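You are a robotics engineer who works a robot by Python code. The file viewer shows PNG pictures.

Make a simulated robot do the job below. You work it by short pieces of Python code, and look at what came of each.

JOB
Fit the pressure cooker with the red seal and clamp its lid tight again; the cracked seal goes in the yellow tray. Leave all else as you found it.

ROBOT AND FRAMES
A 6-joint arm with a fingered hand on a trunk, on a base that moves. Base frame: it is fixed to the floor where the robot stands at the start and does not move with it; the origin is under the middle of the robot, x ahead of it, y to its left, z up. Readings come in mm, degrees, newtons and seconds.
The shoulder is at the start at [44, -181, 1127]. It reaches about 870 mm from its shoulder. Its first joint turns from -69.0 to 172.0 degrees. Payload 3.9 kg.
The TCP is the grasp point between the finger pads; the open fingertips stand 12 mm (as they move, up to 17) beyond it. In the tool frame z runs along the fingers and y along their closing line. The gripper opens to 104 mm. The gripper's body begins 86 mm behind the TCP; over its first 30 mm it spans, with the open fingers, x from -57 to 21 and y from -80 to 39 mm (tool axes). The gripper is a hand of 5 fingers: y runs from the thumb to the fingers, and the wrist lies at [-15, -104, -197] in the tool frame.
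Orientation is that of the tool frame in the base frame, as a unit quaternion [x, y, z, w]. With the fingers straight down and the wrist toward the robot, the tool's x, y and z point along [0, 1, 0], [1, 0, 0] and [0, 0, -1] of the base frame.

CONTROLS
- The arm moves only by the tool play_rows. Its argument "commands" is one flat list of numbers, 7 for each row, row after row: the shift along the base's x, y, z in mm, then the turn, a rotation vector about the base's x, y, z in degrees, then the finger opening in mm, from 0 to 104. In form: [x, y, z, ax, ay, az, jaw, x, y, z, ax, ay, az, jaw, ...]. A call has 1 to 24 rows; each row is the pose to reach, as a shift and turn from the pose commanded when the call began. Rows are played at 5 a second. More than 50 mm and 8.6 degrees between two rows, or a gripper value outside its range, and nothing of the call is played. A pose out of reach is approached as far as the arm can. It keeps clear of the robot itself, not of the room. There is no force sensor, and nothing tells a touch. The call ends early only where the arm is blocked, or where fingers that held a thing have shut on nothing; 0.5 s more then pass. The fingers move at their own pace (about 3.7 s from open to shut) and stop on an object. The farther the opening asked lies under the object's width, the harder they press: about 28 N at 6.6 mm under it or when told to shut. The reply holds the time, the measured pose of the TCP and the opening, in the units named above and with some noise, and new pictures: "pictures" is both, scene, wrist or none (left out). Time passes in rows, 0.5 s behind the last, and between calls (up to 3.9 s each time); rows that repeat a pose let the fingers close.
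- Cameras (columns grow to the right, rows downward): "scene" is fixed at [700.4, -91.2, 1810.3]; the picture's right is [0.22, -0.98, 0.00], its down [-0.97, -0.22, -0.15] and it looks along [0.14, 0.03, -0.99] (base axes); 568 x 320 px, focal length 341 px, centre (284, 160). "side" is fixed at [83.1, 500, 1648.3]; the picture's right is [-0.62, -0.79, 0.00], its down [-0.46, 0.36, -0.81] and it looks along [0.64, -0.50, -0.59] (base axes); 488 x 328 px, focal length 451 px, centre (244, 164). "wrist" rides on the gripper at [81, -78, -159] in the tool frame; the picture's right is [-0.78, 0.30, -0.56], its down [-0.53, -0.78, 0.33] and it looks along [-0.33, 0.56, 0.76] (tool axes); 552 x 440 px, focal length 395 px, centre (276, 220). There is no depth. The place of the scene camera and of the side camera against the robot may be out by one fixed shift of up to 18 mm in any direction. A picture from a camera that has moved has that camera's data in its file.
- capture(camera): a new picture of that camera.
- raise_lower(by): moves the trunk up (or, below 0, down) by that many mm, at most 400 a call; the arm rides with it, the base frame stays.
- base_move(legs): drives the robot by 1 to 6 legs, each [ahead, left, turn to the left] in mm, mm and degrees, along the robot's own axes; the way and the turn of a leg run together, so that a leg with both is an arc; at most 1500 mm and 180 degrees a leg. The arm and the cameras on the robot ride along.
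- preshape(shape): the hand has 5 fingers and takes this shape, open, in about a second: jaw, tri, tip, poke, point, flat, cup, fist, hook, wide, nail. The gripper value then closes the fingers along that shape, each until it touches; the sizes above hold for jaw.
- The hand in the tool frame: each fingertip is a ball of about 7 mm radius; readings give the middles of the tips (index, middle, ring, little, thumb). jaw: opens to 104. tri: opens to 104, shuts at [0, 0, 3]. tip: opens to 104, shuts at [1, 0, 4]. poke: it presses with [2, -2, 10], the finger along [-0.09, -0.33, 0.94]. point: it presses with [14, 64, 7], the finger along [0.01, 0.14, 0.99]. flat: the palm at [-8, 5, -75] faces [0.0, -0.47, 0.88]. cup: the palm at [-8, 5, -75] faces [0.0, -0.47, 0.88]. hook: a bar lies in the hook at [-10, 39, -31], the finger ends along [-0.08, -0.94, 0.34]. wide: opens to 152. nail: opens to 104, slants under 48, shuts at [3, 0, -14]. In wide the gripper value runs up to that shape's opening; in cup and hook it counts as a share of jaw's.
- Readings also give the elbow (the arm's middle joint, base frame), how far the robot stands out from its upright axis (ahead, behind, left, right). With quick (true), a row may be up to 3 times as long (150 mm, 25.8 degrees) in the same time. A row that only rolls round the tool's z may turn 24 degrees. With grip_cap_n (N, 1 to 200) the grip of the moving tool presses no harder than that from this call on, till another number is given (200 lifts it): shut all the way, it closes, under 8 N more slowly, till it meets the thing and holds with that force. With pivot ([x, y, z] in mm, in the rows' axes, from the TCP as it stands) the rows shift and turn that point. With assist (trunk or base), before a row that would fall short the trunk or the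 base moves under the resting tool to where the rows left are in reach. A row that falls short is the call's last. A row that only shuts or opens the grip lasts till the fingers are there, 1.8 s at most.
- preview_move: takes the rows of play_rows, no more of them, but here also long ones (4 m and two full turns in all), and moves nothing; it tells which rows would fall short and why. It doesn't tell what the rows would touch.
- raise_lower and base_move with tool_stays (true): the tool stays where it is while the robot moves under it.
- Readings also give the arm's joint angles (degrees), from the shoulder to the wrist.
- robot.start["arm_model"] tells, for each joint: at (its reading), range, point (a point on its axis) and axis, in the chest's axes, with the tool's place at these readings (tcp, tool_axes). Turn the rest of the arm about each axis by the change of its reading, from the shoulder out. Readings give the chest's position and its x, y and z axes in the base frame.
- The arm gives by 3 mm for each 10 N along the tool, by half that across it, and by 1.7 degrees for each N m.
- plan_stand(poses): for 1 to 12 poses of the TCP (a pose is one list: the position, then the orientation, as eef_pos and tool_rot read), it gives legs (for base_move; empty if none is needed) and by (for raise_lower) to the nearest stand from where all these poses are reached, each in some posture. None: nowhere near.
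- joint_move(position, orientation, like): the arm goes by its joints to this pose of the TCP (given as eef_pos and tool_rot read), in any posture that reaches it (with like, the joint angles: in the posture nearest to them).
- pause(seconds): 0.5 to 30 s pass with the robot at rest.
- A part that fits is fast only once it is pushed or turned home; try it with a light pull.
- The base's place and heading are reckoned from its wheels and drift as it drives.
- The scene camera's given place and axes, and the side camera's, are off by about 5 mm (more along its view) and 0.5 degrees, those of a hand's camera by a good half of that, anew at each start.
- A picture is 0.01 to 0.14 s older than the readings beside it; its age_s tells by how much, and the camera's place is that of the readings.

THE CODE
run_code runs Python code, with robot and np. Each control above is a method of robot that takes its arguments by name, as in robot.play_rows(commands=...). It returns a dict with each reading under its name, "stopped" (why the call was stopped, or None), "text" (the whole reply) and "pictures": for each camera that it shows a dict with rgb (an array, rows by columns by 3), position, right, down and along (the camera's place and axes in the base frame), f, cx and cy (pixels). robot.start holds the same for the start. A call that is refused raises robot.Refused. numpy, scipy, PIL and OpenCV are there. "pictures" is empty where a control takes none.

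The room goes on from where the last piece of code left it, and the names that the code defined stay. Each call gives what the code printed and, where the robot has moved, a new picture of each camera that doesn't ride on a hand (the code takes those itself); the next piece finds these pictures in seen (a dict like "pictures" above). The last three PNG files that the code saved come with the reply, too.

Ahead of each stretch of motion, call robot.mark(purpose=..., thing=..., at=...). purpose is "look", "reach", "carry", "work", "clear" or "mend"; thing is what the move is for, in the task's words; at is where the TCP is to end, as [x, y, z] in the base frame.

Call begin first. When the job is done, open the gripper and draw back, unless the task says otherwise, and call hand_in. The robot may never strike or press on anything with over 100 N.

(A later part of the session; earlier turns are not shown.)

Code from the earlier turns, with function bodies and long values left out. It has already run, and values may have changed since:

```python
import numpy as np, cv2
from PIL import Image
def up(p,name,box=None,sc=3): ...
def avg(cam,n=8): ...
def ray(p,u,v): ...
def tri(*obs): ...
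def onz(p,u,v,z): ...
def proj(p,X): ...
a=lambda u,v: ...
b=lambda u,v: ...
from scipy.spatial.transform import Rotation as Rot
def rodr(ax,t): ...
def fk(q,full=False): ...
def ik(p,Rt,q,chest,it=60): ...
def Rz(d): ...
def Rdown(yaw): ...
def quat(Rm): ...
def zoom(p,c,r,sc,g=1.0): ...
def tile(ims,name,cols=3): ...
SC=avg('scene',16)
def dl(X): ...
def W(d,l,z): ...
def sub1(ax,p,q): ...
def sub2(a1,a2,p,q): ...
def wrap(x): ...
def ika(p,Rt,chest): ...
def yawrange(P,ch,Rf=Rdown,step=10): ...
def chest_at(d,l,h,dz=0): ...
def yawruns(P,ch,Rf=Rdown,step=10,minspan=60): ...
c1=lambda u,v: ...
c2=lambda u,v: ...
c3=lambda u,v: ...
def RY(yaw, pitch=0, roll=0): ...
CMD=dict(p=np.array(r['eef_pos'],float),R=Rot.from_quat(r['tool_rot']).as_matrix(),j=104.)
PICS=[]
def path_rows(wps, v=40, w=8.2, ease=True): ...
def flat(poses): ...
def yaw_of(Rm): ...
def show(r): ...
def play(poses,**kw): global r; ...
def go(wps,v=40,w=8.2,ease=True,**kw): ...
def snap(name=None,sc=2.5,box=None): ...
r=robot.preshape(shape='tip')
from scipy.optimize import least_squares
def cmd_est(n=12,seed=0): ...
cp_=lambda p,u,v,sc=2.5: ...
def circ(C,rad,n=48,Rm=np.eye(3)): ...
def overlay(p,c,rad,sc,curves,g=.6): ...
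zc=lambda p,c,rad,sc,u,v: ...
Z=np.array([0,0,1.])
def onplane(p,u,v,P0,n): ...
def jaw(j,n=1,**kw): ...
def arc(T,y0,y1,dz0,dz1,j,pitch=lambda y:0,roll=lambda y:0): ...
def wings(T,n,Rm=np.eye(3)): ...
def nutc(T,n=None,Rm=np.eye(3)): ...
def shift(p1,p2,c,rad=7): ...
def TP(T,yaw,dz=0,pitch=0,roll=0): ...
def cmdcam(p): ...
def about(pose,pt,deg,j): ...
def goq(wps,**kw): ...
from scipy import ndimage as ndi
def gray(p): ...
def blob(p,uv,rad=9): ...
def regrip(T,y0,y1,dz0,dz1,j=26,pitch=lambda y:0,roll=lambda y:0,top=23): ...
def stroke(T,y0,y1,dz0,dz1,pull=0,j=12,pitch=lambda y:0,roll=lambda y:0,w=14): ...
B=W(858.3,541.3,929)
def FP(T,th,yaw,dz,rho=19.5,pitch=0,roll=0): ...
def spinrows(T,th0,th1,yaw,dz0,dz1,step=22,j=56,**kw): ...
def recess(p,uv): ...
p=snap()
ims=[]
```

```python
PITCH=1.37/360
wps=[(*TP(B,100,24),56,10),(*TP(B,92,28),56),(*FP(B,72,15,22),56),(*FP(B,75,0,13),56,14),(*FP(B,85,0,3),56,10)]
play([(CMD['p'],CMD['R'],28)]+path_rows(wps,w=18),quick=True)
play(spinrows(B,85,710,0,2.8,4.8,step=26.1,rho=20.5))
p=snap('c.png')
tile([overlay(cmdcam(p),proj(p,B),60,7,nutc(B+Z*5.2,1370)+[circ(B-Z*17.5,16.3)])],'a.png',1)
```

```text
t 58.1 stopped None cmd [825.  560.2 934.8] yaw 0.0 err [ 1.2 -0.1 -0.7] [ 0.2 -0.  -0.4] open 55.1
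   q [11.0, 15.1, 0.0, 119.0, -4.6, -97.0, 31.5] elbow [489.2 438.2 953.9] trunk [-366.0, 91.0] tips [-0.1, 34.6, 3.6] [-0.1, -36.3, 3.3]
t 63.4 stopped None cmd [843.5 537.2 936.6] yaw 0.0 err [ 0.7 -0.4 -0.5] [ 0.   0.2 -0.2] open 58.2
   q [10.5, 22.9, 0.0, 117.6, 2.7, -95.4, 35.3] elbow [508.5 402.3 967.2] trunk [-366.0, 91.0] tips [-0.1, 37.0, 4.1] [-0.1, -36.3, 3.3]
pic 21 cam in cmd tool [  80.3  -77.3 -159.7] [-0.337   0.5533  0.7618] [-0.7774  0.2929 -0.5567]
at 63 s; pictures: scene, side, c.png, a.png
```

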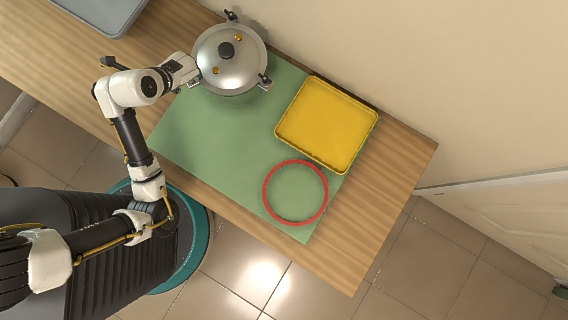

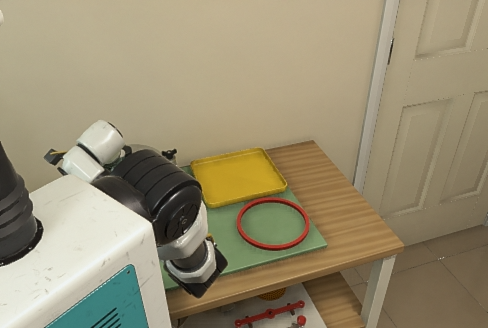

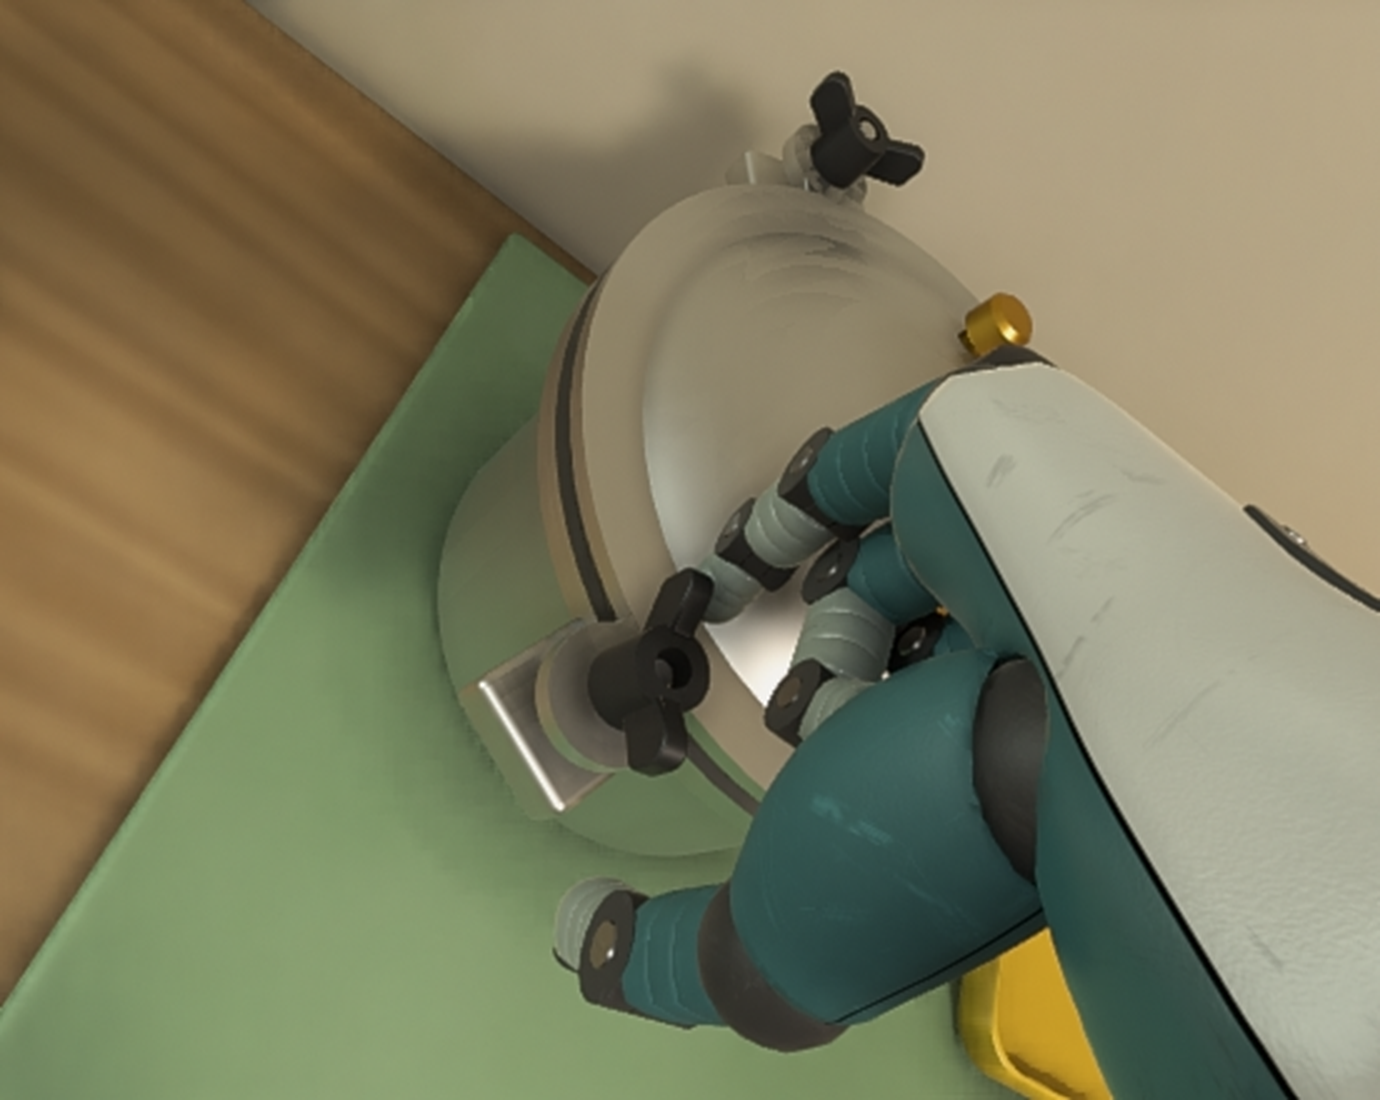

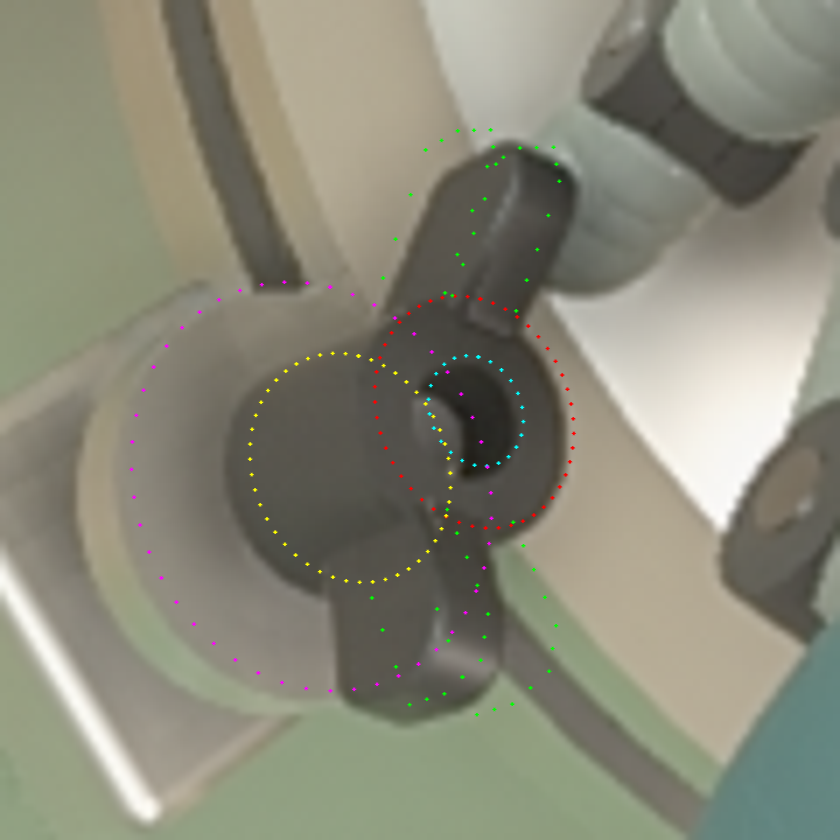

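```python
pa=p
play(spinrows(B,350,1070,0,4.8,7.2,step=30,rho=20.5))
p=snap()
c=tuple(np.round(proj(cmdcam(pa),B)).astype(int))
tile([overlay(cmdcam(pa),c,50,7,nutc(B+Z*5.2)+[circ(B-Z*17.5,16.3)]),overlay(cmdcam(p),c,50,7,nutc(B+Z*7.9)+[circ(B-Z*17.5,16.3)])],'a.png',2)
```

```text
t 68.6 stopped None cmd [843.5 537.2 939. ] yaw 0.0 err [ 0.4  1.5 -0.4] [ 0.   0.2 -0.2] open 56.5
   q [10.9, 22.6, 0.0, 117.8, 2.5, -95.8, 35.1] elbow [513.3 404.4 965.9] trunk [-366.0, 91.0] tips [0.3, 35.4, 4.1] [-0.1, -36.3, 3.3]
pic 22 cam in cmd tool [  82.4  -77.1 -158.9] [-0.337   0.5527  0.7622] [-0.7775  0.2931 -0.5563]
at 69 s; pictures: scene, side, a.png
```

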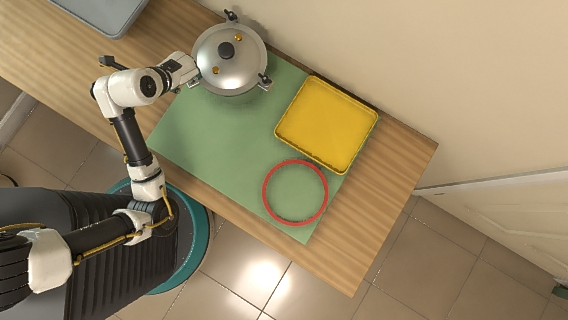

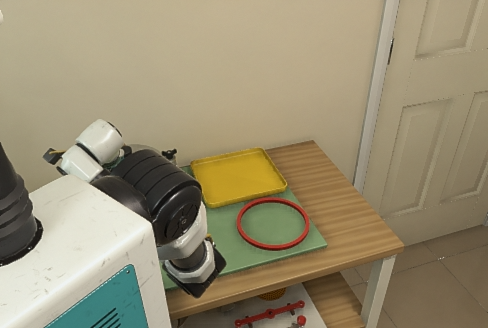

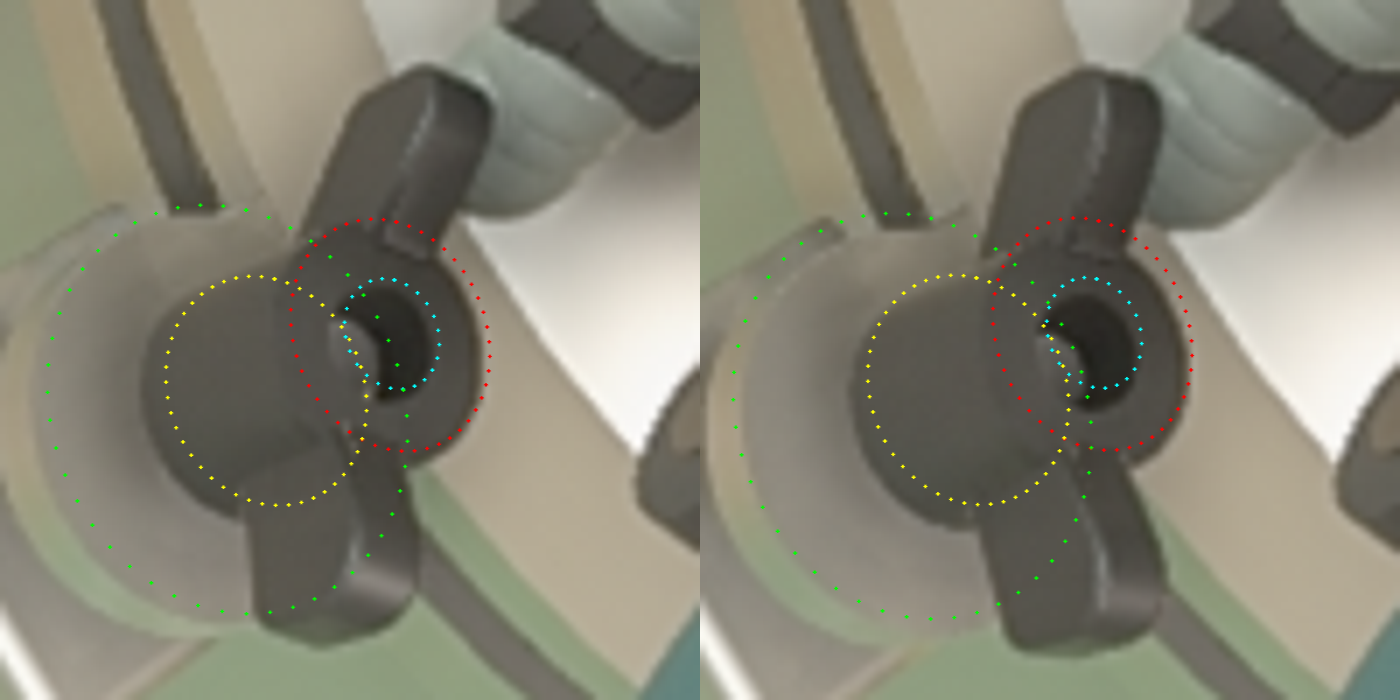

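```python
ims=[]
for q,uv,hs in((pa,(384,347),(4,5.2,6.5)),(p,(392,353),(5.2,6.5,7.9))):
    q=cmdcam(q);T=onz(*zc(q,c,50,7,*uv),929+hs[1])
    q2=dict(q);q2['rgb']=np.clip(q['rgb']*3.5,0,255)
    ims.append(overlay(q2,proj(q,T),20,18,[circ(T,8.7),circ(T,4.2)]+[circ(T-Z*h,3.3,30) for h in hs],.9))
tile(ims,'a.png',2)
```

```text
at 69 s; pictures: a.png
```

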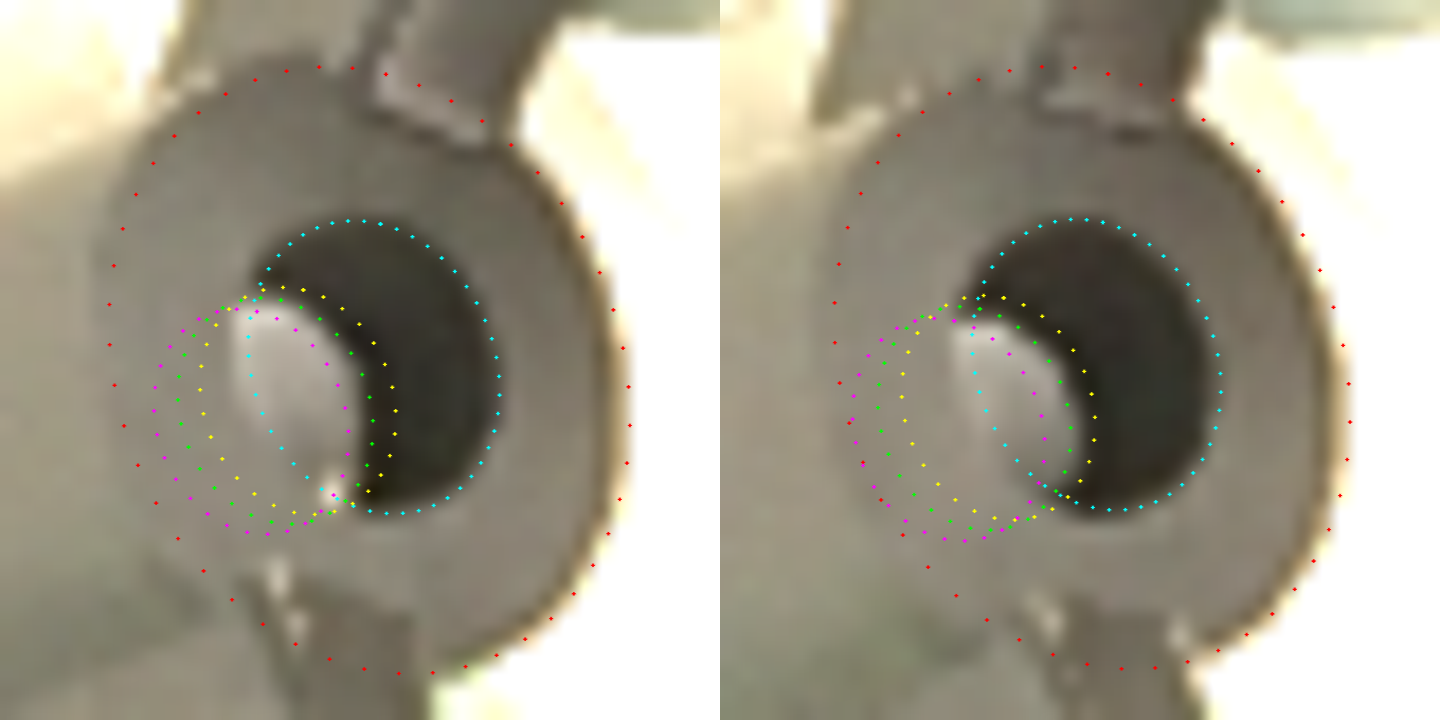

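```python
X,e=tri(*[cp_(cmdcam(PICS[i]),*uv) for i,uv in{1:(214,266),2:(181,161),16:(518,251),15:(576,228),21:(513,233)}.items()],cp_(PICS[4],645,331),c3(507,674));print('mat BL',dl(X),e)
def to_pinch(T,yaw,dz,dzs):
    # from the end of an anticlockwise spin at yaw+60 to the pinch pose
    pe_,Rm=TP(T,yaw,dz);p0=FP(T,yaw+60,yaw,dzs,20.5)[0];ex,ey=Rm[:,0],Rm[:,1]
    return [(pe_+ex*13-ey*16+Z*4,Rm,56),(pe_+ex*7-ey*9+Z*2,Rm,30),(pe_+ex*2-ey*4+Z*.5,Rm,30),(pe_-ex*.7-ey*1,Rm,30),(pe_-ex*.7,Rm,30)]
robot.mark(purpose='reach',thing='near wing nut',at=TP(B,0,4)[0].round().tolist())
play(spinrows(B,350,420,0,6.5,5.5,step=24,rho=20.5)+to_pinch(B,0,4,5.5))
p=snap()
tile([overlay(cmdcam(p),proj(p,B),60,7,nutc(B+Z*5.5,0)+[circ(B-Z*17.5,16.3)])],'a.png',1)
```

```text
mat BL [1087.8  608.   773.3] [2.0, 0.7, 1.0, 2.4, 1.3, 2.2, 2.8]
t 70.7 stopped None cmd [858.6 540.3 930.1] yaw 0.0 err [0.3 1.  0.3] [ 0.   0.  -0.2] open 28.6
   q [12.4, 22.0, 0.0, 113.7, 2.1, -93.2, 34.2] elbow [516.9 411.4 967.2] trunk [-366.0, 91.0] tips [0.0, 24.7, 3.9] [-0.6, -25.7, 2.7]
pic 23 cam in cmd tool [  81.8  -77.9 -159.3] [-0.3372  0.5541  0.7611] [-0.7779  0.2914 -0.5567]
at 71 s; pictures: scene, side, a.png
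```

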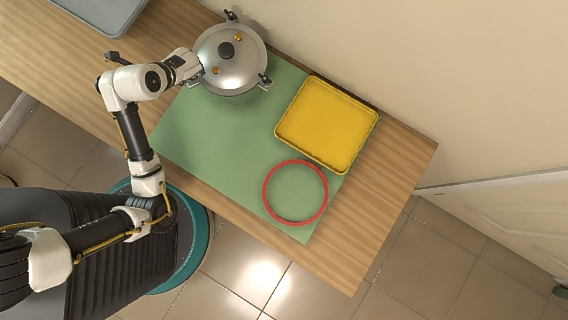

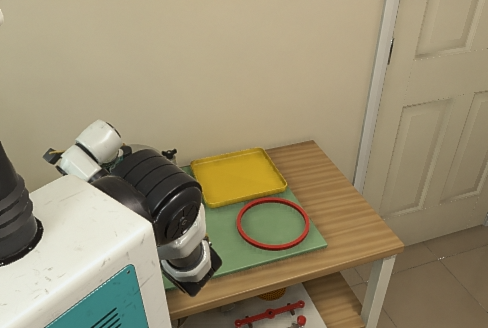

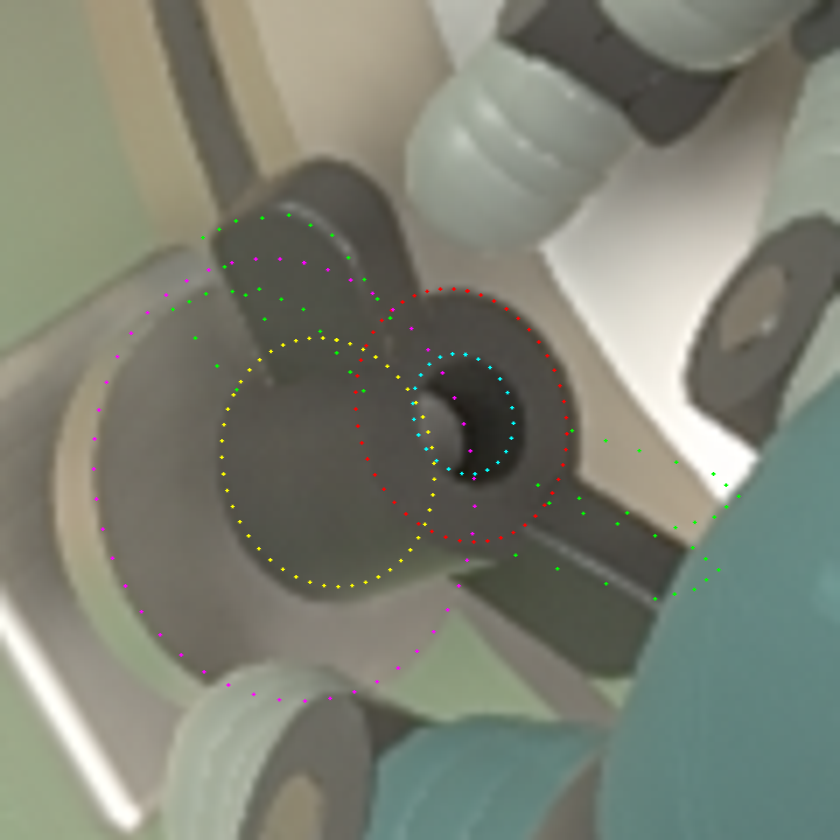

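```python
jaw(12)
p=snap();i1=overlay(cmdcam(p),proj(p,B),60,6,nutc(B+Z*5.5,-20))
robot.mark(purpose='carry',thing='near wing nut',at=W(800,420,786).round().tolist())
go([(*TP(B,10,8),12,4),(*TP(B,15,20),12,8),(*TP(B,15,34),12,14)],w=5)
p=snap('c.png')
tile([i1,overlay(cmdcam(p),proj(p,B+Z*25),60,6,nutc(B+Z*35.5,-5)+[circ(B-Z*17.5,16.3),circ(B,3.3)])],'a.png',2)
```

```text
t 72.1 stopped None cmd [858.6 540.3 930.1] yaw 0.0 err [0.5 0.9 0.1] [ 0.   0.  -0.2] open 14.2
   q [12.4, 22.0, 0.0, 113.7, 2.1, -93.2, 34.2] elbow [516.9 411.4 967.2] trunk [-366.0, 91.0] tips [0.9, 12.1, 3.6] [-0.6, -15.1, 3.1]
pic 24 cam in cmd tool [  81.8  -77.6 -159. ] [-0.3376  0.5542  0.7609] [-0.7776  0.2912 -0.5571]
t 73.8 stopped None cmd [858.7 541.1 960.1] yaw 15.0 err [0.3 0.6 0.6] [0. 0. 0.] open 11.9
   q [11.8, 32.4, 0.0, 118.4, 19.4, -91.6, 27.9] elbow [534.4 362.2 992.7] trunk [-366.0, 91.0] tips [0.9, 12.1, 3.6] [-0.3, -16.7, 2.6]
pic 25 cam in cmd tool [  80.5  -77.2 -158.1] [-0.3351  0.5551  0.7613] [-0.777   0.2942 -0.5565]
at 74 s; pictures: scene, side, c.png, a.png
```

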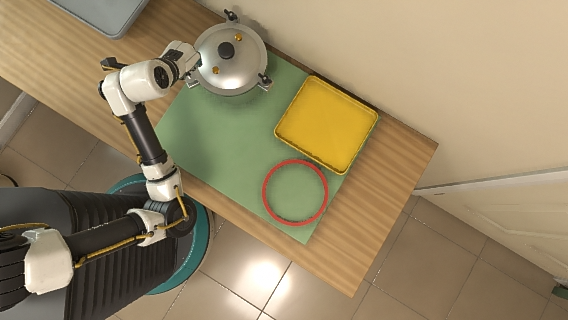

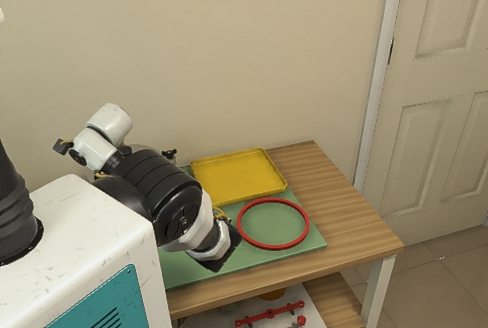

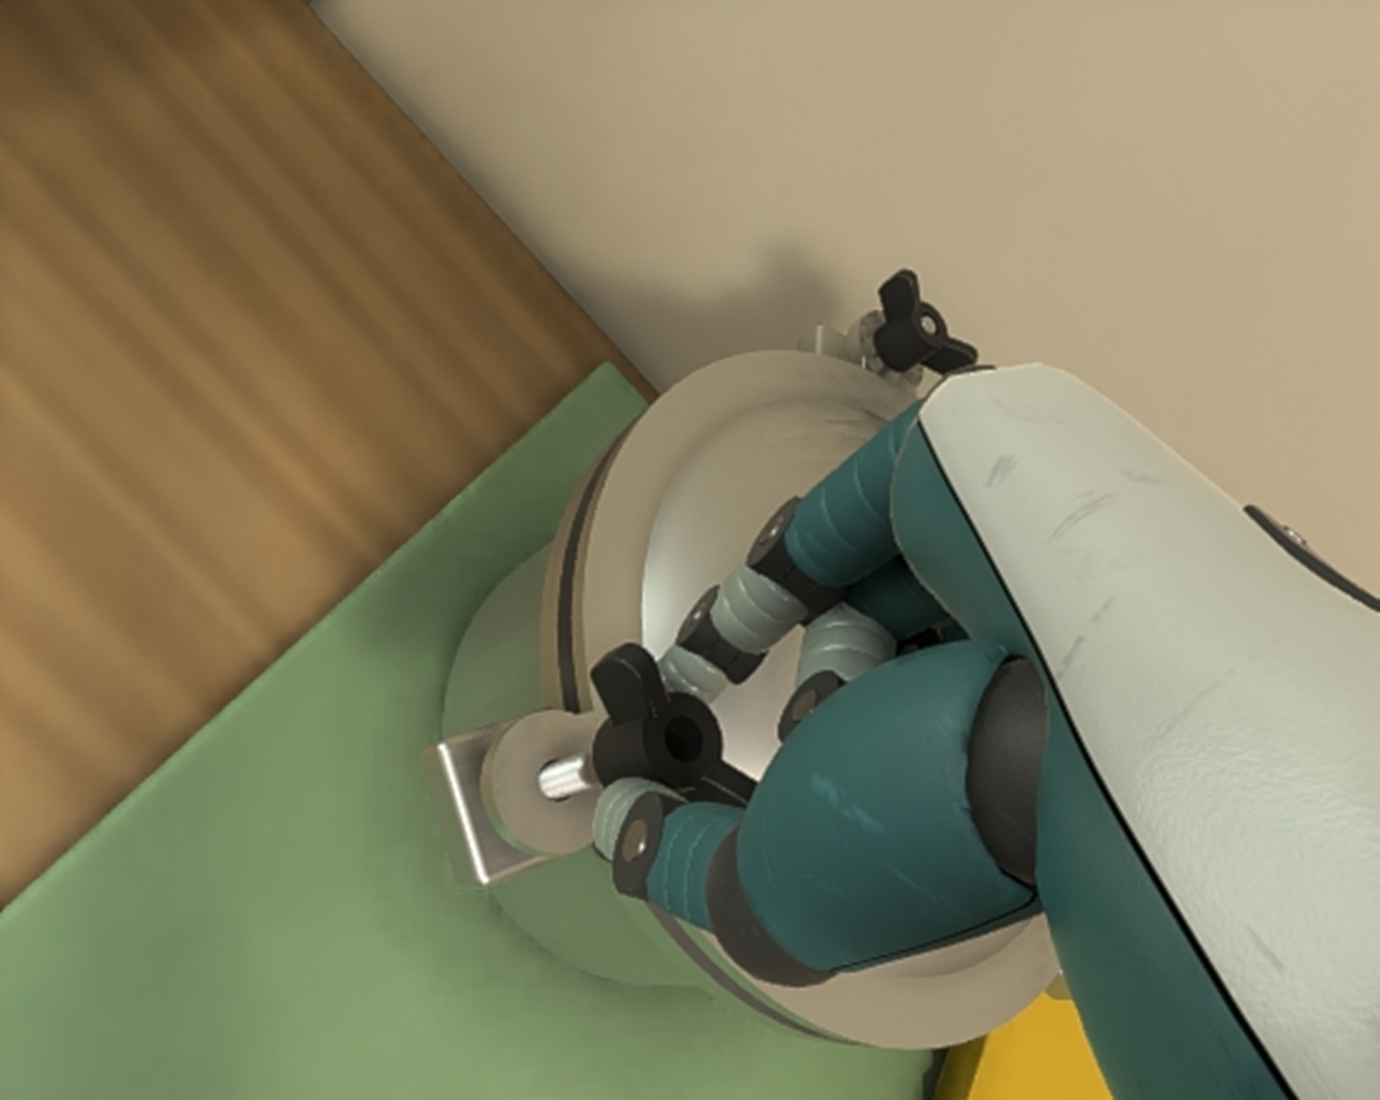

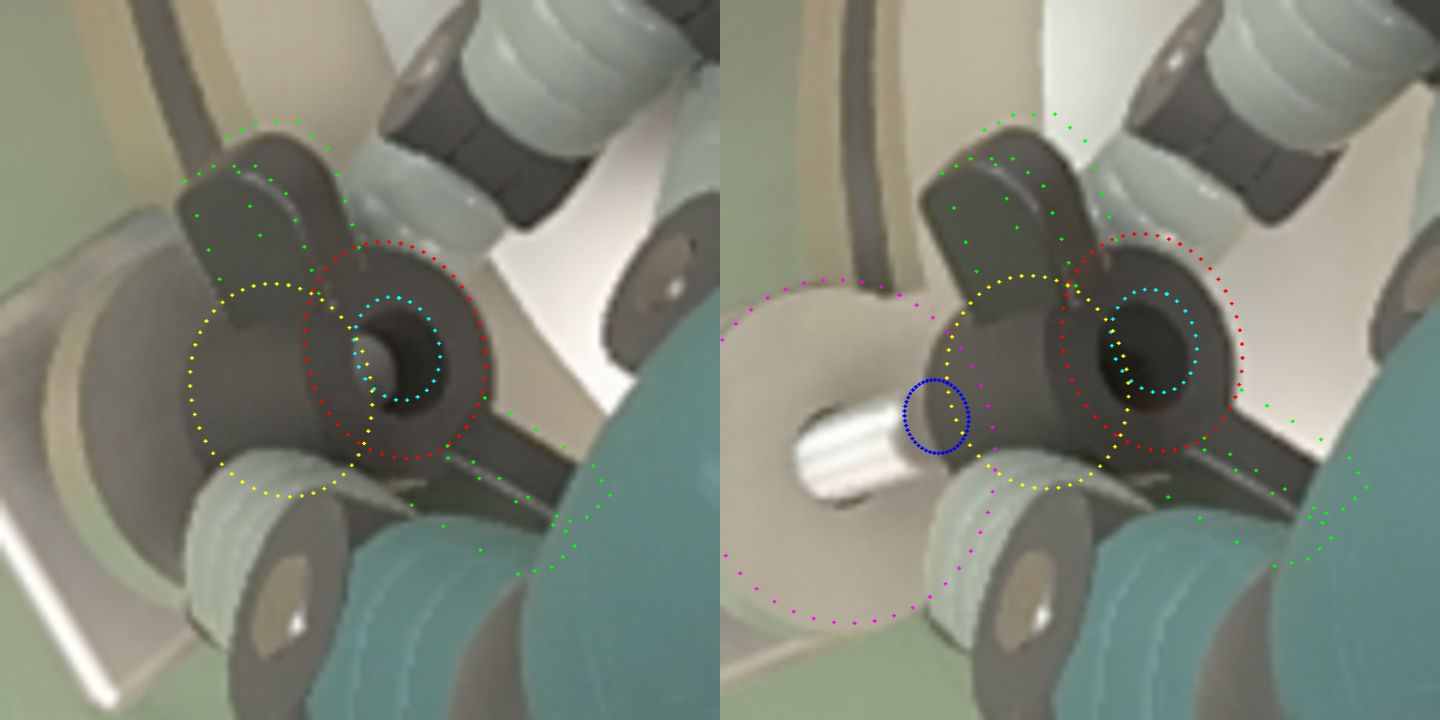

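```python
def smooth(wps,it=2):
    P=[(CMD['p'],CMD['R'],wps[0][2],wps[0][3] if len(wps[0])>3 else 40)]+[(w[0],w[1],w[2],w[3] if len(w)>3 else 40) for w in wps]
    def mix(a_,b_,f):return (a_[0]+(b_[0]-a_[0])*f,Rot.from_rotvec(Rot.from_matrix(b_[1]@a_[1].T).as_rotvec()*f).as_matrix()@a_[1],b_[2],b_[3])
    for _ in range(it):
        Q=[P[0]]
        for i in range(len(P)-1):
            if i>0:Q.append(mix(P[i],P[i+1],.25))
            if i<len(P)-2:Q.append(mix(P[i],P[i+1],.75))
        P=Q+[P[-1]]
    return P[1:]
MZ=773.
PB=W(765,572,MZ+17.5)
robot.mark(purpose='carry',thing='near wing nut',at=TP(PB,15,-1.5)[0].round().tolist())
go(smooth([(W(770,570,962),RY(15),12,32),(*TP(PB,15,40),12,36),(*TP(PB,15,5.5),12,16)]))
p=snap('c.png')
print(r['fingertips'])
tile([zoom(PICS[-2],(265,292),55,6,.6),zoom(p,(265,292),55,6,.6)],'a.png',2)
```

```text
t 77.1 stopped None cmd [765.4 571.8 793.1] yaw 15.0 err [ 2.4  0.4 -0.5] [ 0.1 -0.1  0. ] open 11.6
   q [-7.2, 9.3, 0.0, 112.4, -3.4, -68.6, 21.0] elbow [386.3 415.3 936.6] trunk [-366.0, 91.0] tips [1.2, 12.8, 3.2] [0.0, -13.1, 3.4]
pic 26 cam in cmd tool [  81.6  -77.6 -158.1] [-0.3353  0.5557  0.7608] [-0.7776  0.2928 -0.5564]
[[1.2, 12.8, 3.2], [-8.7, -4.2, -47.2], [-25.2, -7.5, -56.3], [-35.9, -9.5, -62.1], [0.0, -13.1, 3.4]]
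at 77 s; pictures: scene, side, c.png, a.png
```

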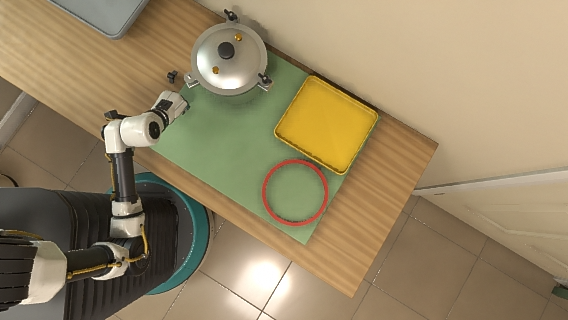

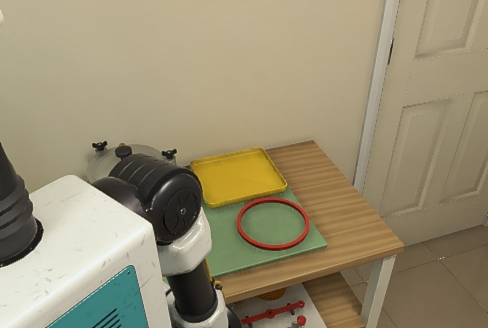

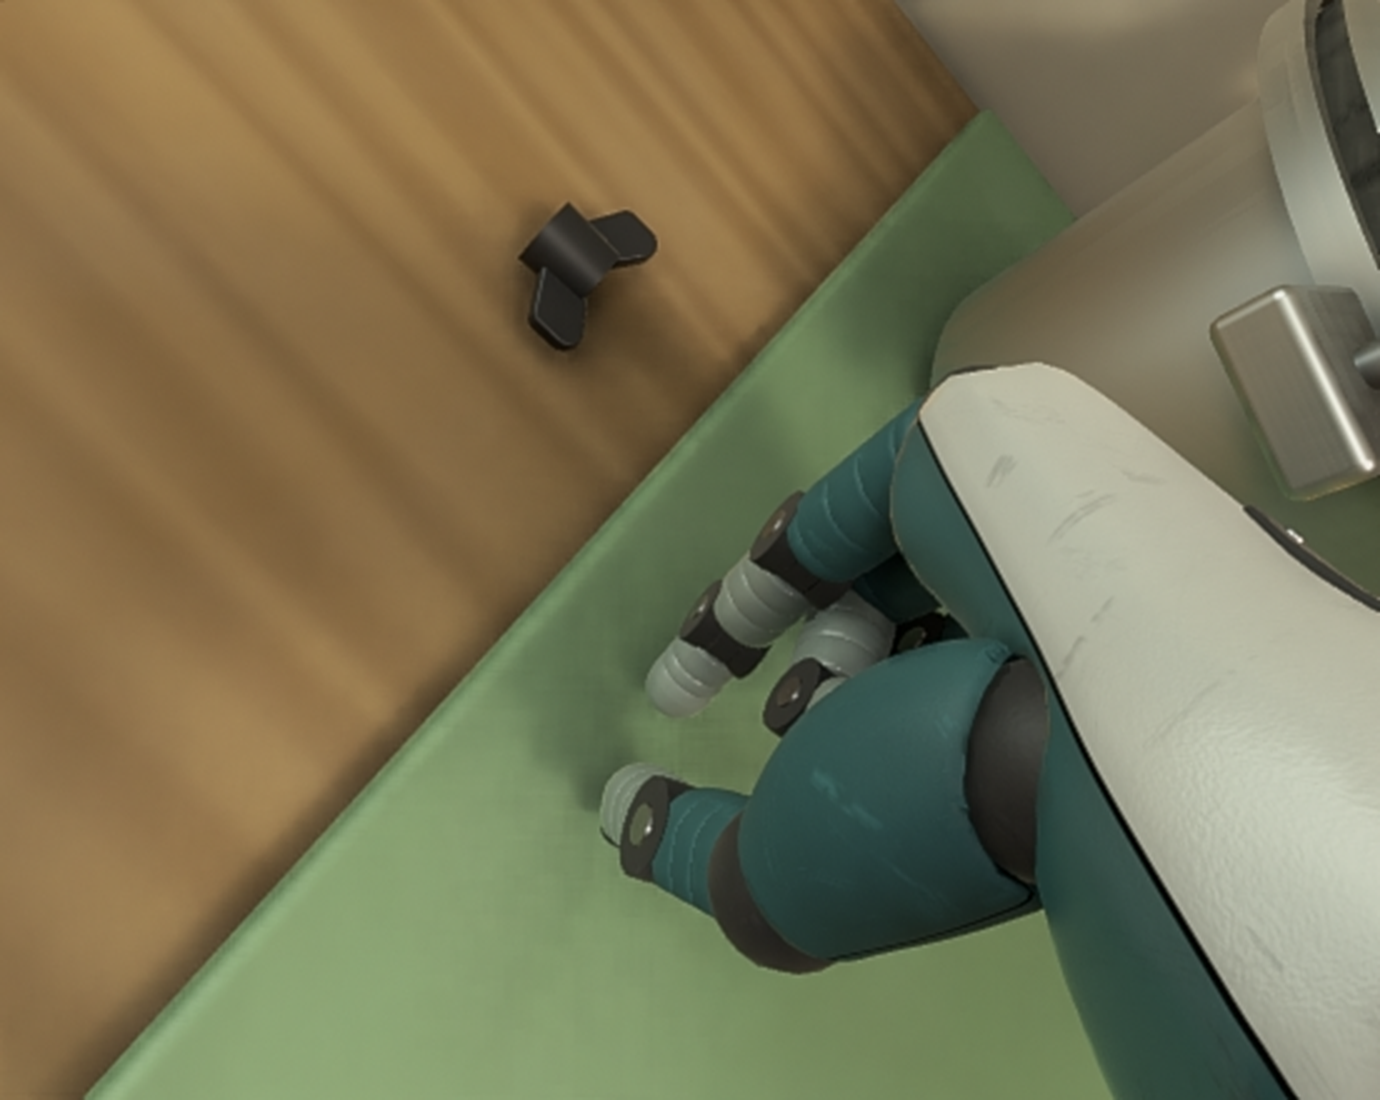

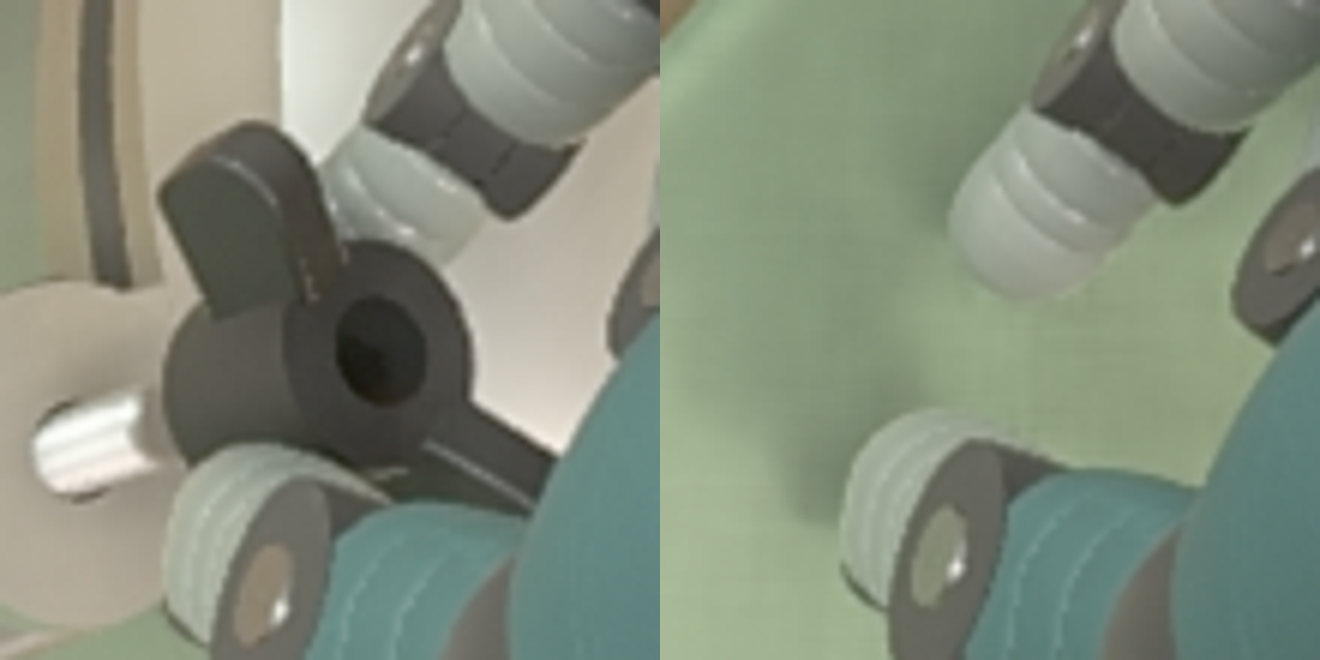

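```python
p=snap();q=cmdcam(p);S6=avg('scene',6)
print(r['elbow'],r['chest position'])
X,e=tri(*[cp_(cmdcam(PICS[i]),*uv) for i,uv in{1:(214,266),2:(181,161),16:(518,251),15:(576,228),21:(513,233),25:(607,362),26:(986,110)}.items()],c3(507,674));print('mat BL',dl(X),e)
def darkc(p,c,rad,thr=70):
    g=gray(p)[c[1]-rad:c[1]+rad,c[0]-rad:c[0]+rad];y,x=ndi.center_of_mass(g<thr);return c[0]-rad+x,c[1]-rad+y
u=darkc(S6,(172,77),9);w_=darkc(q,(234,108),36,55);print(u,w_)
for z in(765,770,775):print(z,dl(onz(S6,*u,z)),dl(onz(q,*w_,z)))
print('scene B',dl(onz(SC,150+273/7-.5,527/7-.5,929)),'mat FL',dl(onz(*a(98,414),773)),dl(onz(*cp_(cmdcam(PICS[9]),180,184),773)))
tile([zoom(p,(234,110),40,10,.6),zoom(S6,(172,77),20,20,.7)],'a.png',2)
up(p,'b.png',(440,0,552,210),5)
```

```text
pic 27 cam in cmd tool [  81.6  -77.6 -158.1] [-0.3353  0.5557  0.7608] [-0.7776  0.2928 -0.5564]
[500.5, 266.9, 936.6] [431.8, 489.5, 1263.0]
mat BL [1087.6  607.9  773.5] [2.0, 0.7, 1.0, 2.5, 1.3, 1.0, 1.3, 2.7]
(np.float64(172.19736842105263), np.float64(76.51315789473685)) (np.float64(231.60877091748412), np.float64(110.14079630698211))
765 [865.7 670.1 765. ] [858.4 654.7 765. ]
770 [864.9 667.6 770. ] [853.4 654.1 770. ]
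775 [864.1 665.1 775. ] [848.3 653.4 775. ]
scene B [865.7 552.3 929. ] mat FL [640.2 618.8 773. ] [632.5 599.5 773. ]
at 77 s; pictures: a.png, b.png
```

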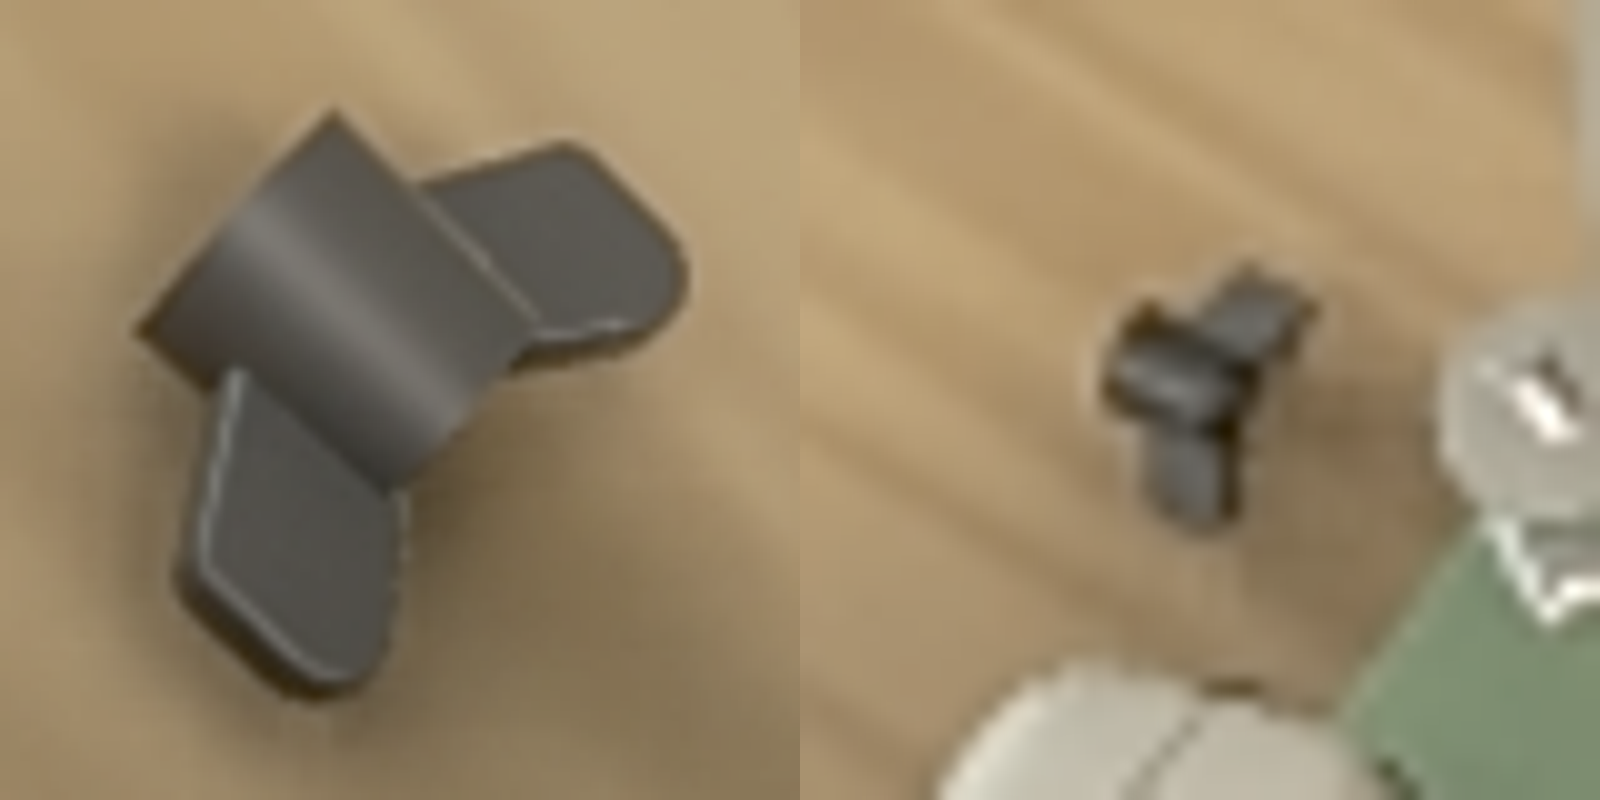

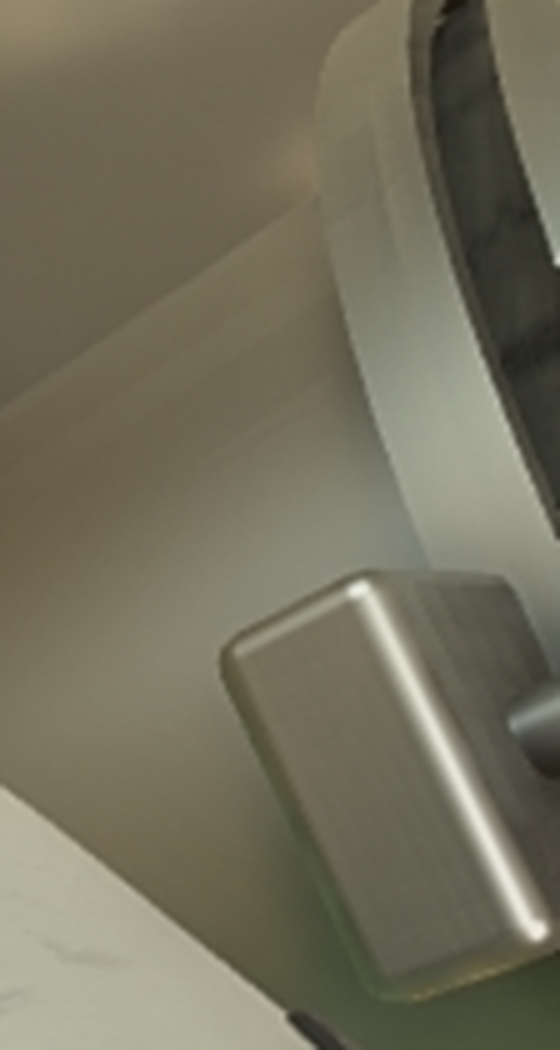

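```python
from scipy.spatial import ConvexHull
SH=dict(rt=8.7,rb=9.7,h=17.5,t=2.8,R=21.,zl=-5.5,z0=-10.8,zt=6.5,rc=4.,zi=.3)
def nutparts(S):
    t=np.linspace(0,2*np.pi,40,endpoint=False);cs=np.c_[np.cos(t),np.sin(t)]
    hub=np.r_[np.c_[cs*S['rt'],0*t],np.c_[cs*S['rb'],0*t-S['h']]]
    an=np.radians(np.linspace(0,120,7))
    w=np.r_[[(8,S['zi']),(8,S['z0']-.8),(S['R'],S['zl'])],np.c_[S['R']-S['rc']+S['rc']*np.cos(an),S['zt']-S['rc']+S['rc']*np.sin(an)]]
    return [hub]+[np.array([(tt,sg*y,z) for y,z in w for tt in(-S['t'],S['t'])]) for sg in(1,-1)]
def sdist(P2,pts):
    H=ConvexHull(P2);return (pts@H.equations[:,:2].T+H.equations[:,2]).max(1)
def sil_res(q,pts,T,Rn,S):return np.min([sdist(proj(q,T+P@Rn.T),pts) for P in nutparts(S)],0)
def contour(p,c,rad,thr,seed=None,ch=None):
    g=gray(p) if ch is None else ch;k=4;c=(int(c[0]),int(c[1]))
    sub=cv2.resize(g[c[1]-rad:c[1]+rad,c[0]-rad:c[0]+rad],None,fx=k,fy=k,interpolation=cv2.INTER_CUBIC)
    lab,n=ndi.label(sub<thr);m=lab==1+np.argmax(ndi.sum(sub<thr,lab,range(1,n+1)));m=ndi.binary_fill_holes(ndi.binary_closing(m,iterations=3))
    cn=max(cv2.findContours(m.astype(np.uint8),cv2.RETR_EXTERNAL,cv2.CHAIN_APPROX_NONE)[0],key=len)[::4,0]
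    return (cn+.5)/k-.5+[c[0]-rad,c[1]-rad]
def ov2(p,c,rad,sc,sets,g=.6):
    c=(int(round(c[0])),int(round(c[1])));im=np.array(zoom(p,c,rad,sc,g));cols=[(255,0,0),(0,255,255),(255,255,0),(0,255,0),(255,0,255),(0,0,255)]
    for i,uv in enumerate(sets):
        for q in (np.atleast_2d(uv)+.5-[c[0]-rad,c[1]-rad])*sc-.5: cv2.circle(im,(int(q[0]*16),int(q[1]*16)),20,cols[i%6],-1,cv2.LINE_AA,4)
    return Image.fromarray(im)
red=lambda p:np.asarray(p['rgb'],float)[...,0]
cL=contour(p,(234,110),36,78,ch=red(p))
p1=cmdcam(PICS[1]);cA=contour(p1,(209,54),32,75)
p16=cmdcam(PICS[16]);cA2=contour(p16,(354,59),32,75)
RT=Rz(-19)
def Rside(az,roll,el=0):
    # nut axis (top) horizontal toward azimuth az, rolled about own axis
    return RT@Rz(az)@Rot.from_euler('y',90-el,degrees=True).as_matrix()@Rz(roll)
keys=list(SH)
def res(x):
    S=dict(zip(keys,x[:10]))
    return np.r_[sil_res(q,cL,W(*x[10:13]),Rside(*x[13:16]),S),sil_res(p1,cA,W(x[16],x[17],929),RT@Rz(x[18]),S),sil_res(p16,cA2,W(x[19],x[20],929),RT@Rz(x[21]),S)]
for r0 in(-16,16):
    x0=np.r_[[SH[k] for k in keys],853,647,771,-90,r0,-3,1066,538,0,1066,540,0]
    o=least_squares(res,x0,loss='soft_l1',f_scale=.4,diff_step=None);print(round(o.cost,1),dict(zip(keys,o.x[:10].round(2))),o.x[10:].round(1))
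    if r0==-16 or o.cost<best.cost:best=o
x=best.x;S=dict(zip(keys,x[:10]))
tile([ov2(q,(234,110),40,8,[cL]+[proj(q,W(*x[10:13])+P@Rside(*x[13:16]).T) for P in nutparts(S)]),ov2(p16,(354,59),40,8,[cA2]+[proj(p16,W(x[19],x[20],929)+P@(RT@Rz(x[21])).T) for P in nutparts(S)])],'a.png',2)
```

```text
208.5 {'rt': np.float64(9.72), 'rb': np.float64(9.85), 'h': np.float64(19.6), 't': np.float64(9.04), 'R': np.float64(18.89), 'zl': np.float64(-10.55), 'z0': np.float64(-0.59), 'zt': np.float64(4.48), 'rc': np.float64(-0.2), 'zi': np.float64(-1.39)} [ 847.6  646.5  777.6  -76.3   -7.4   -7.  1067.7  538.1   -4.9 1069.2
  538.4   -4.4]
252.9 {'rt': np.float64(9.69), 'rb': np.float64(9.97), 'h': np.float64(18.76), 't': np.float64(0.0), 'R': np.float64(21.95), 'zl': np.float64(-7.48), 'z0': np.float64(-13.86), 'zt': np.float64(10.42), 'rc': np.float64(10.11), 'zi': np.float64(0.11)} [ 8.5130e+02  6.4870e+02  7.7310e+02 -8.4500e+01  1.7100e+01 -2.5000e+00
  1.0681e+03  5.3860e+02  1.0000e-01  1.0690e+03  5.3860e+02  3.0000e-01]
at 77 s; pictures: a.png
```

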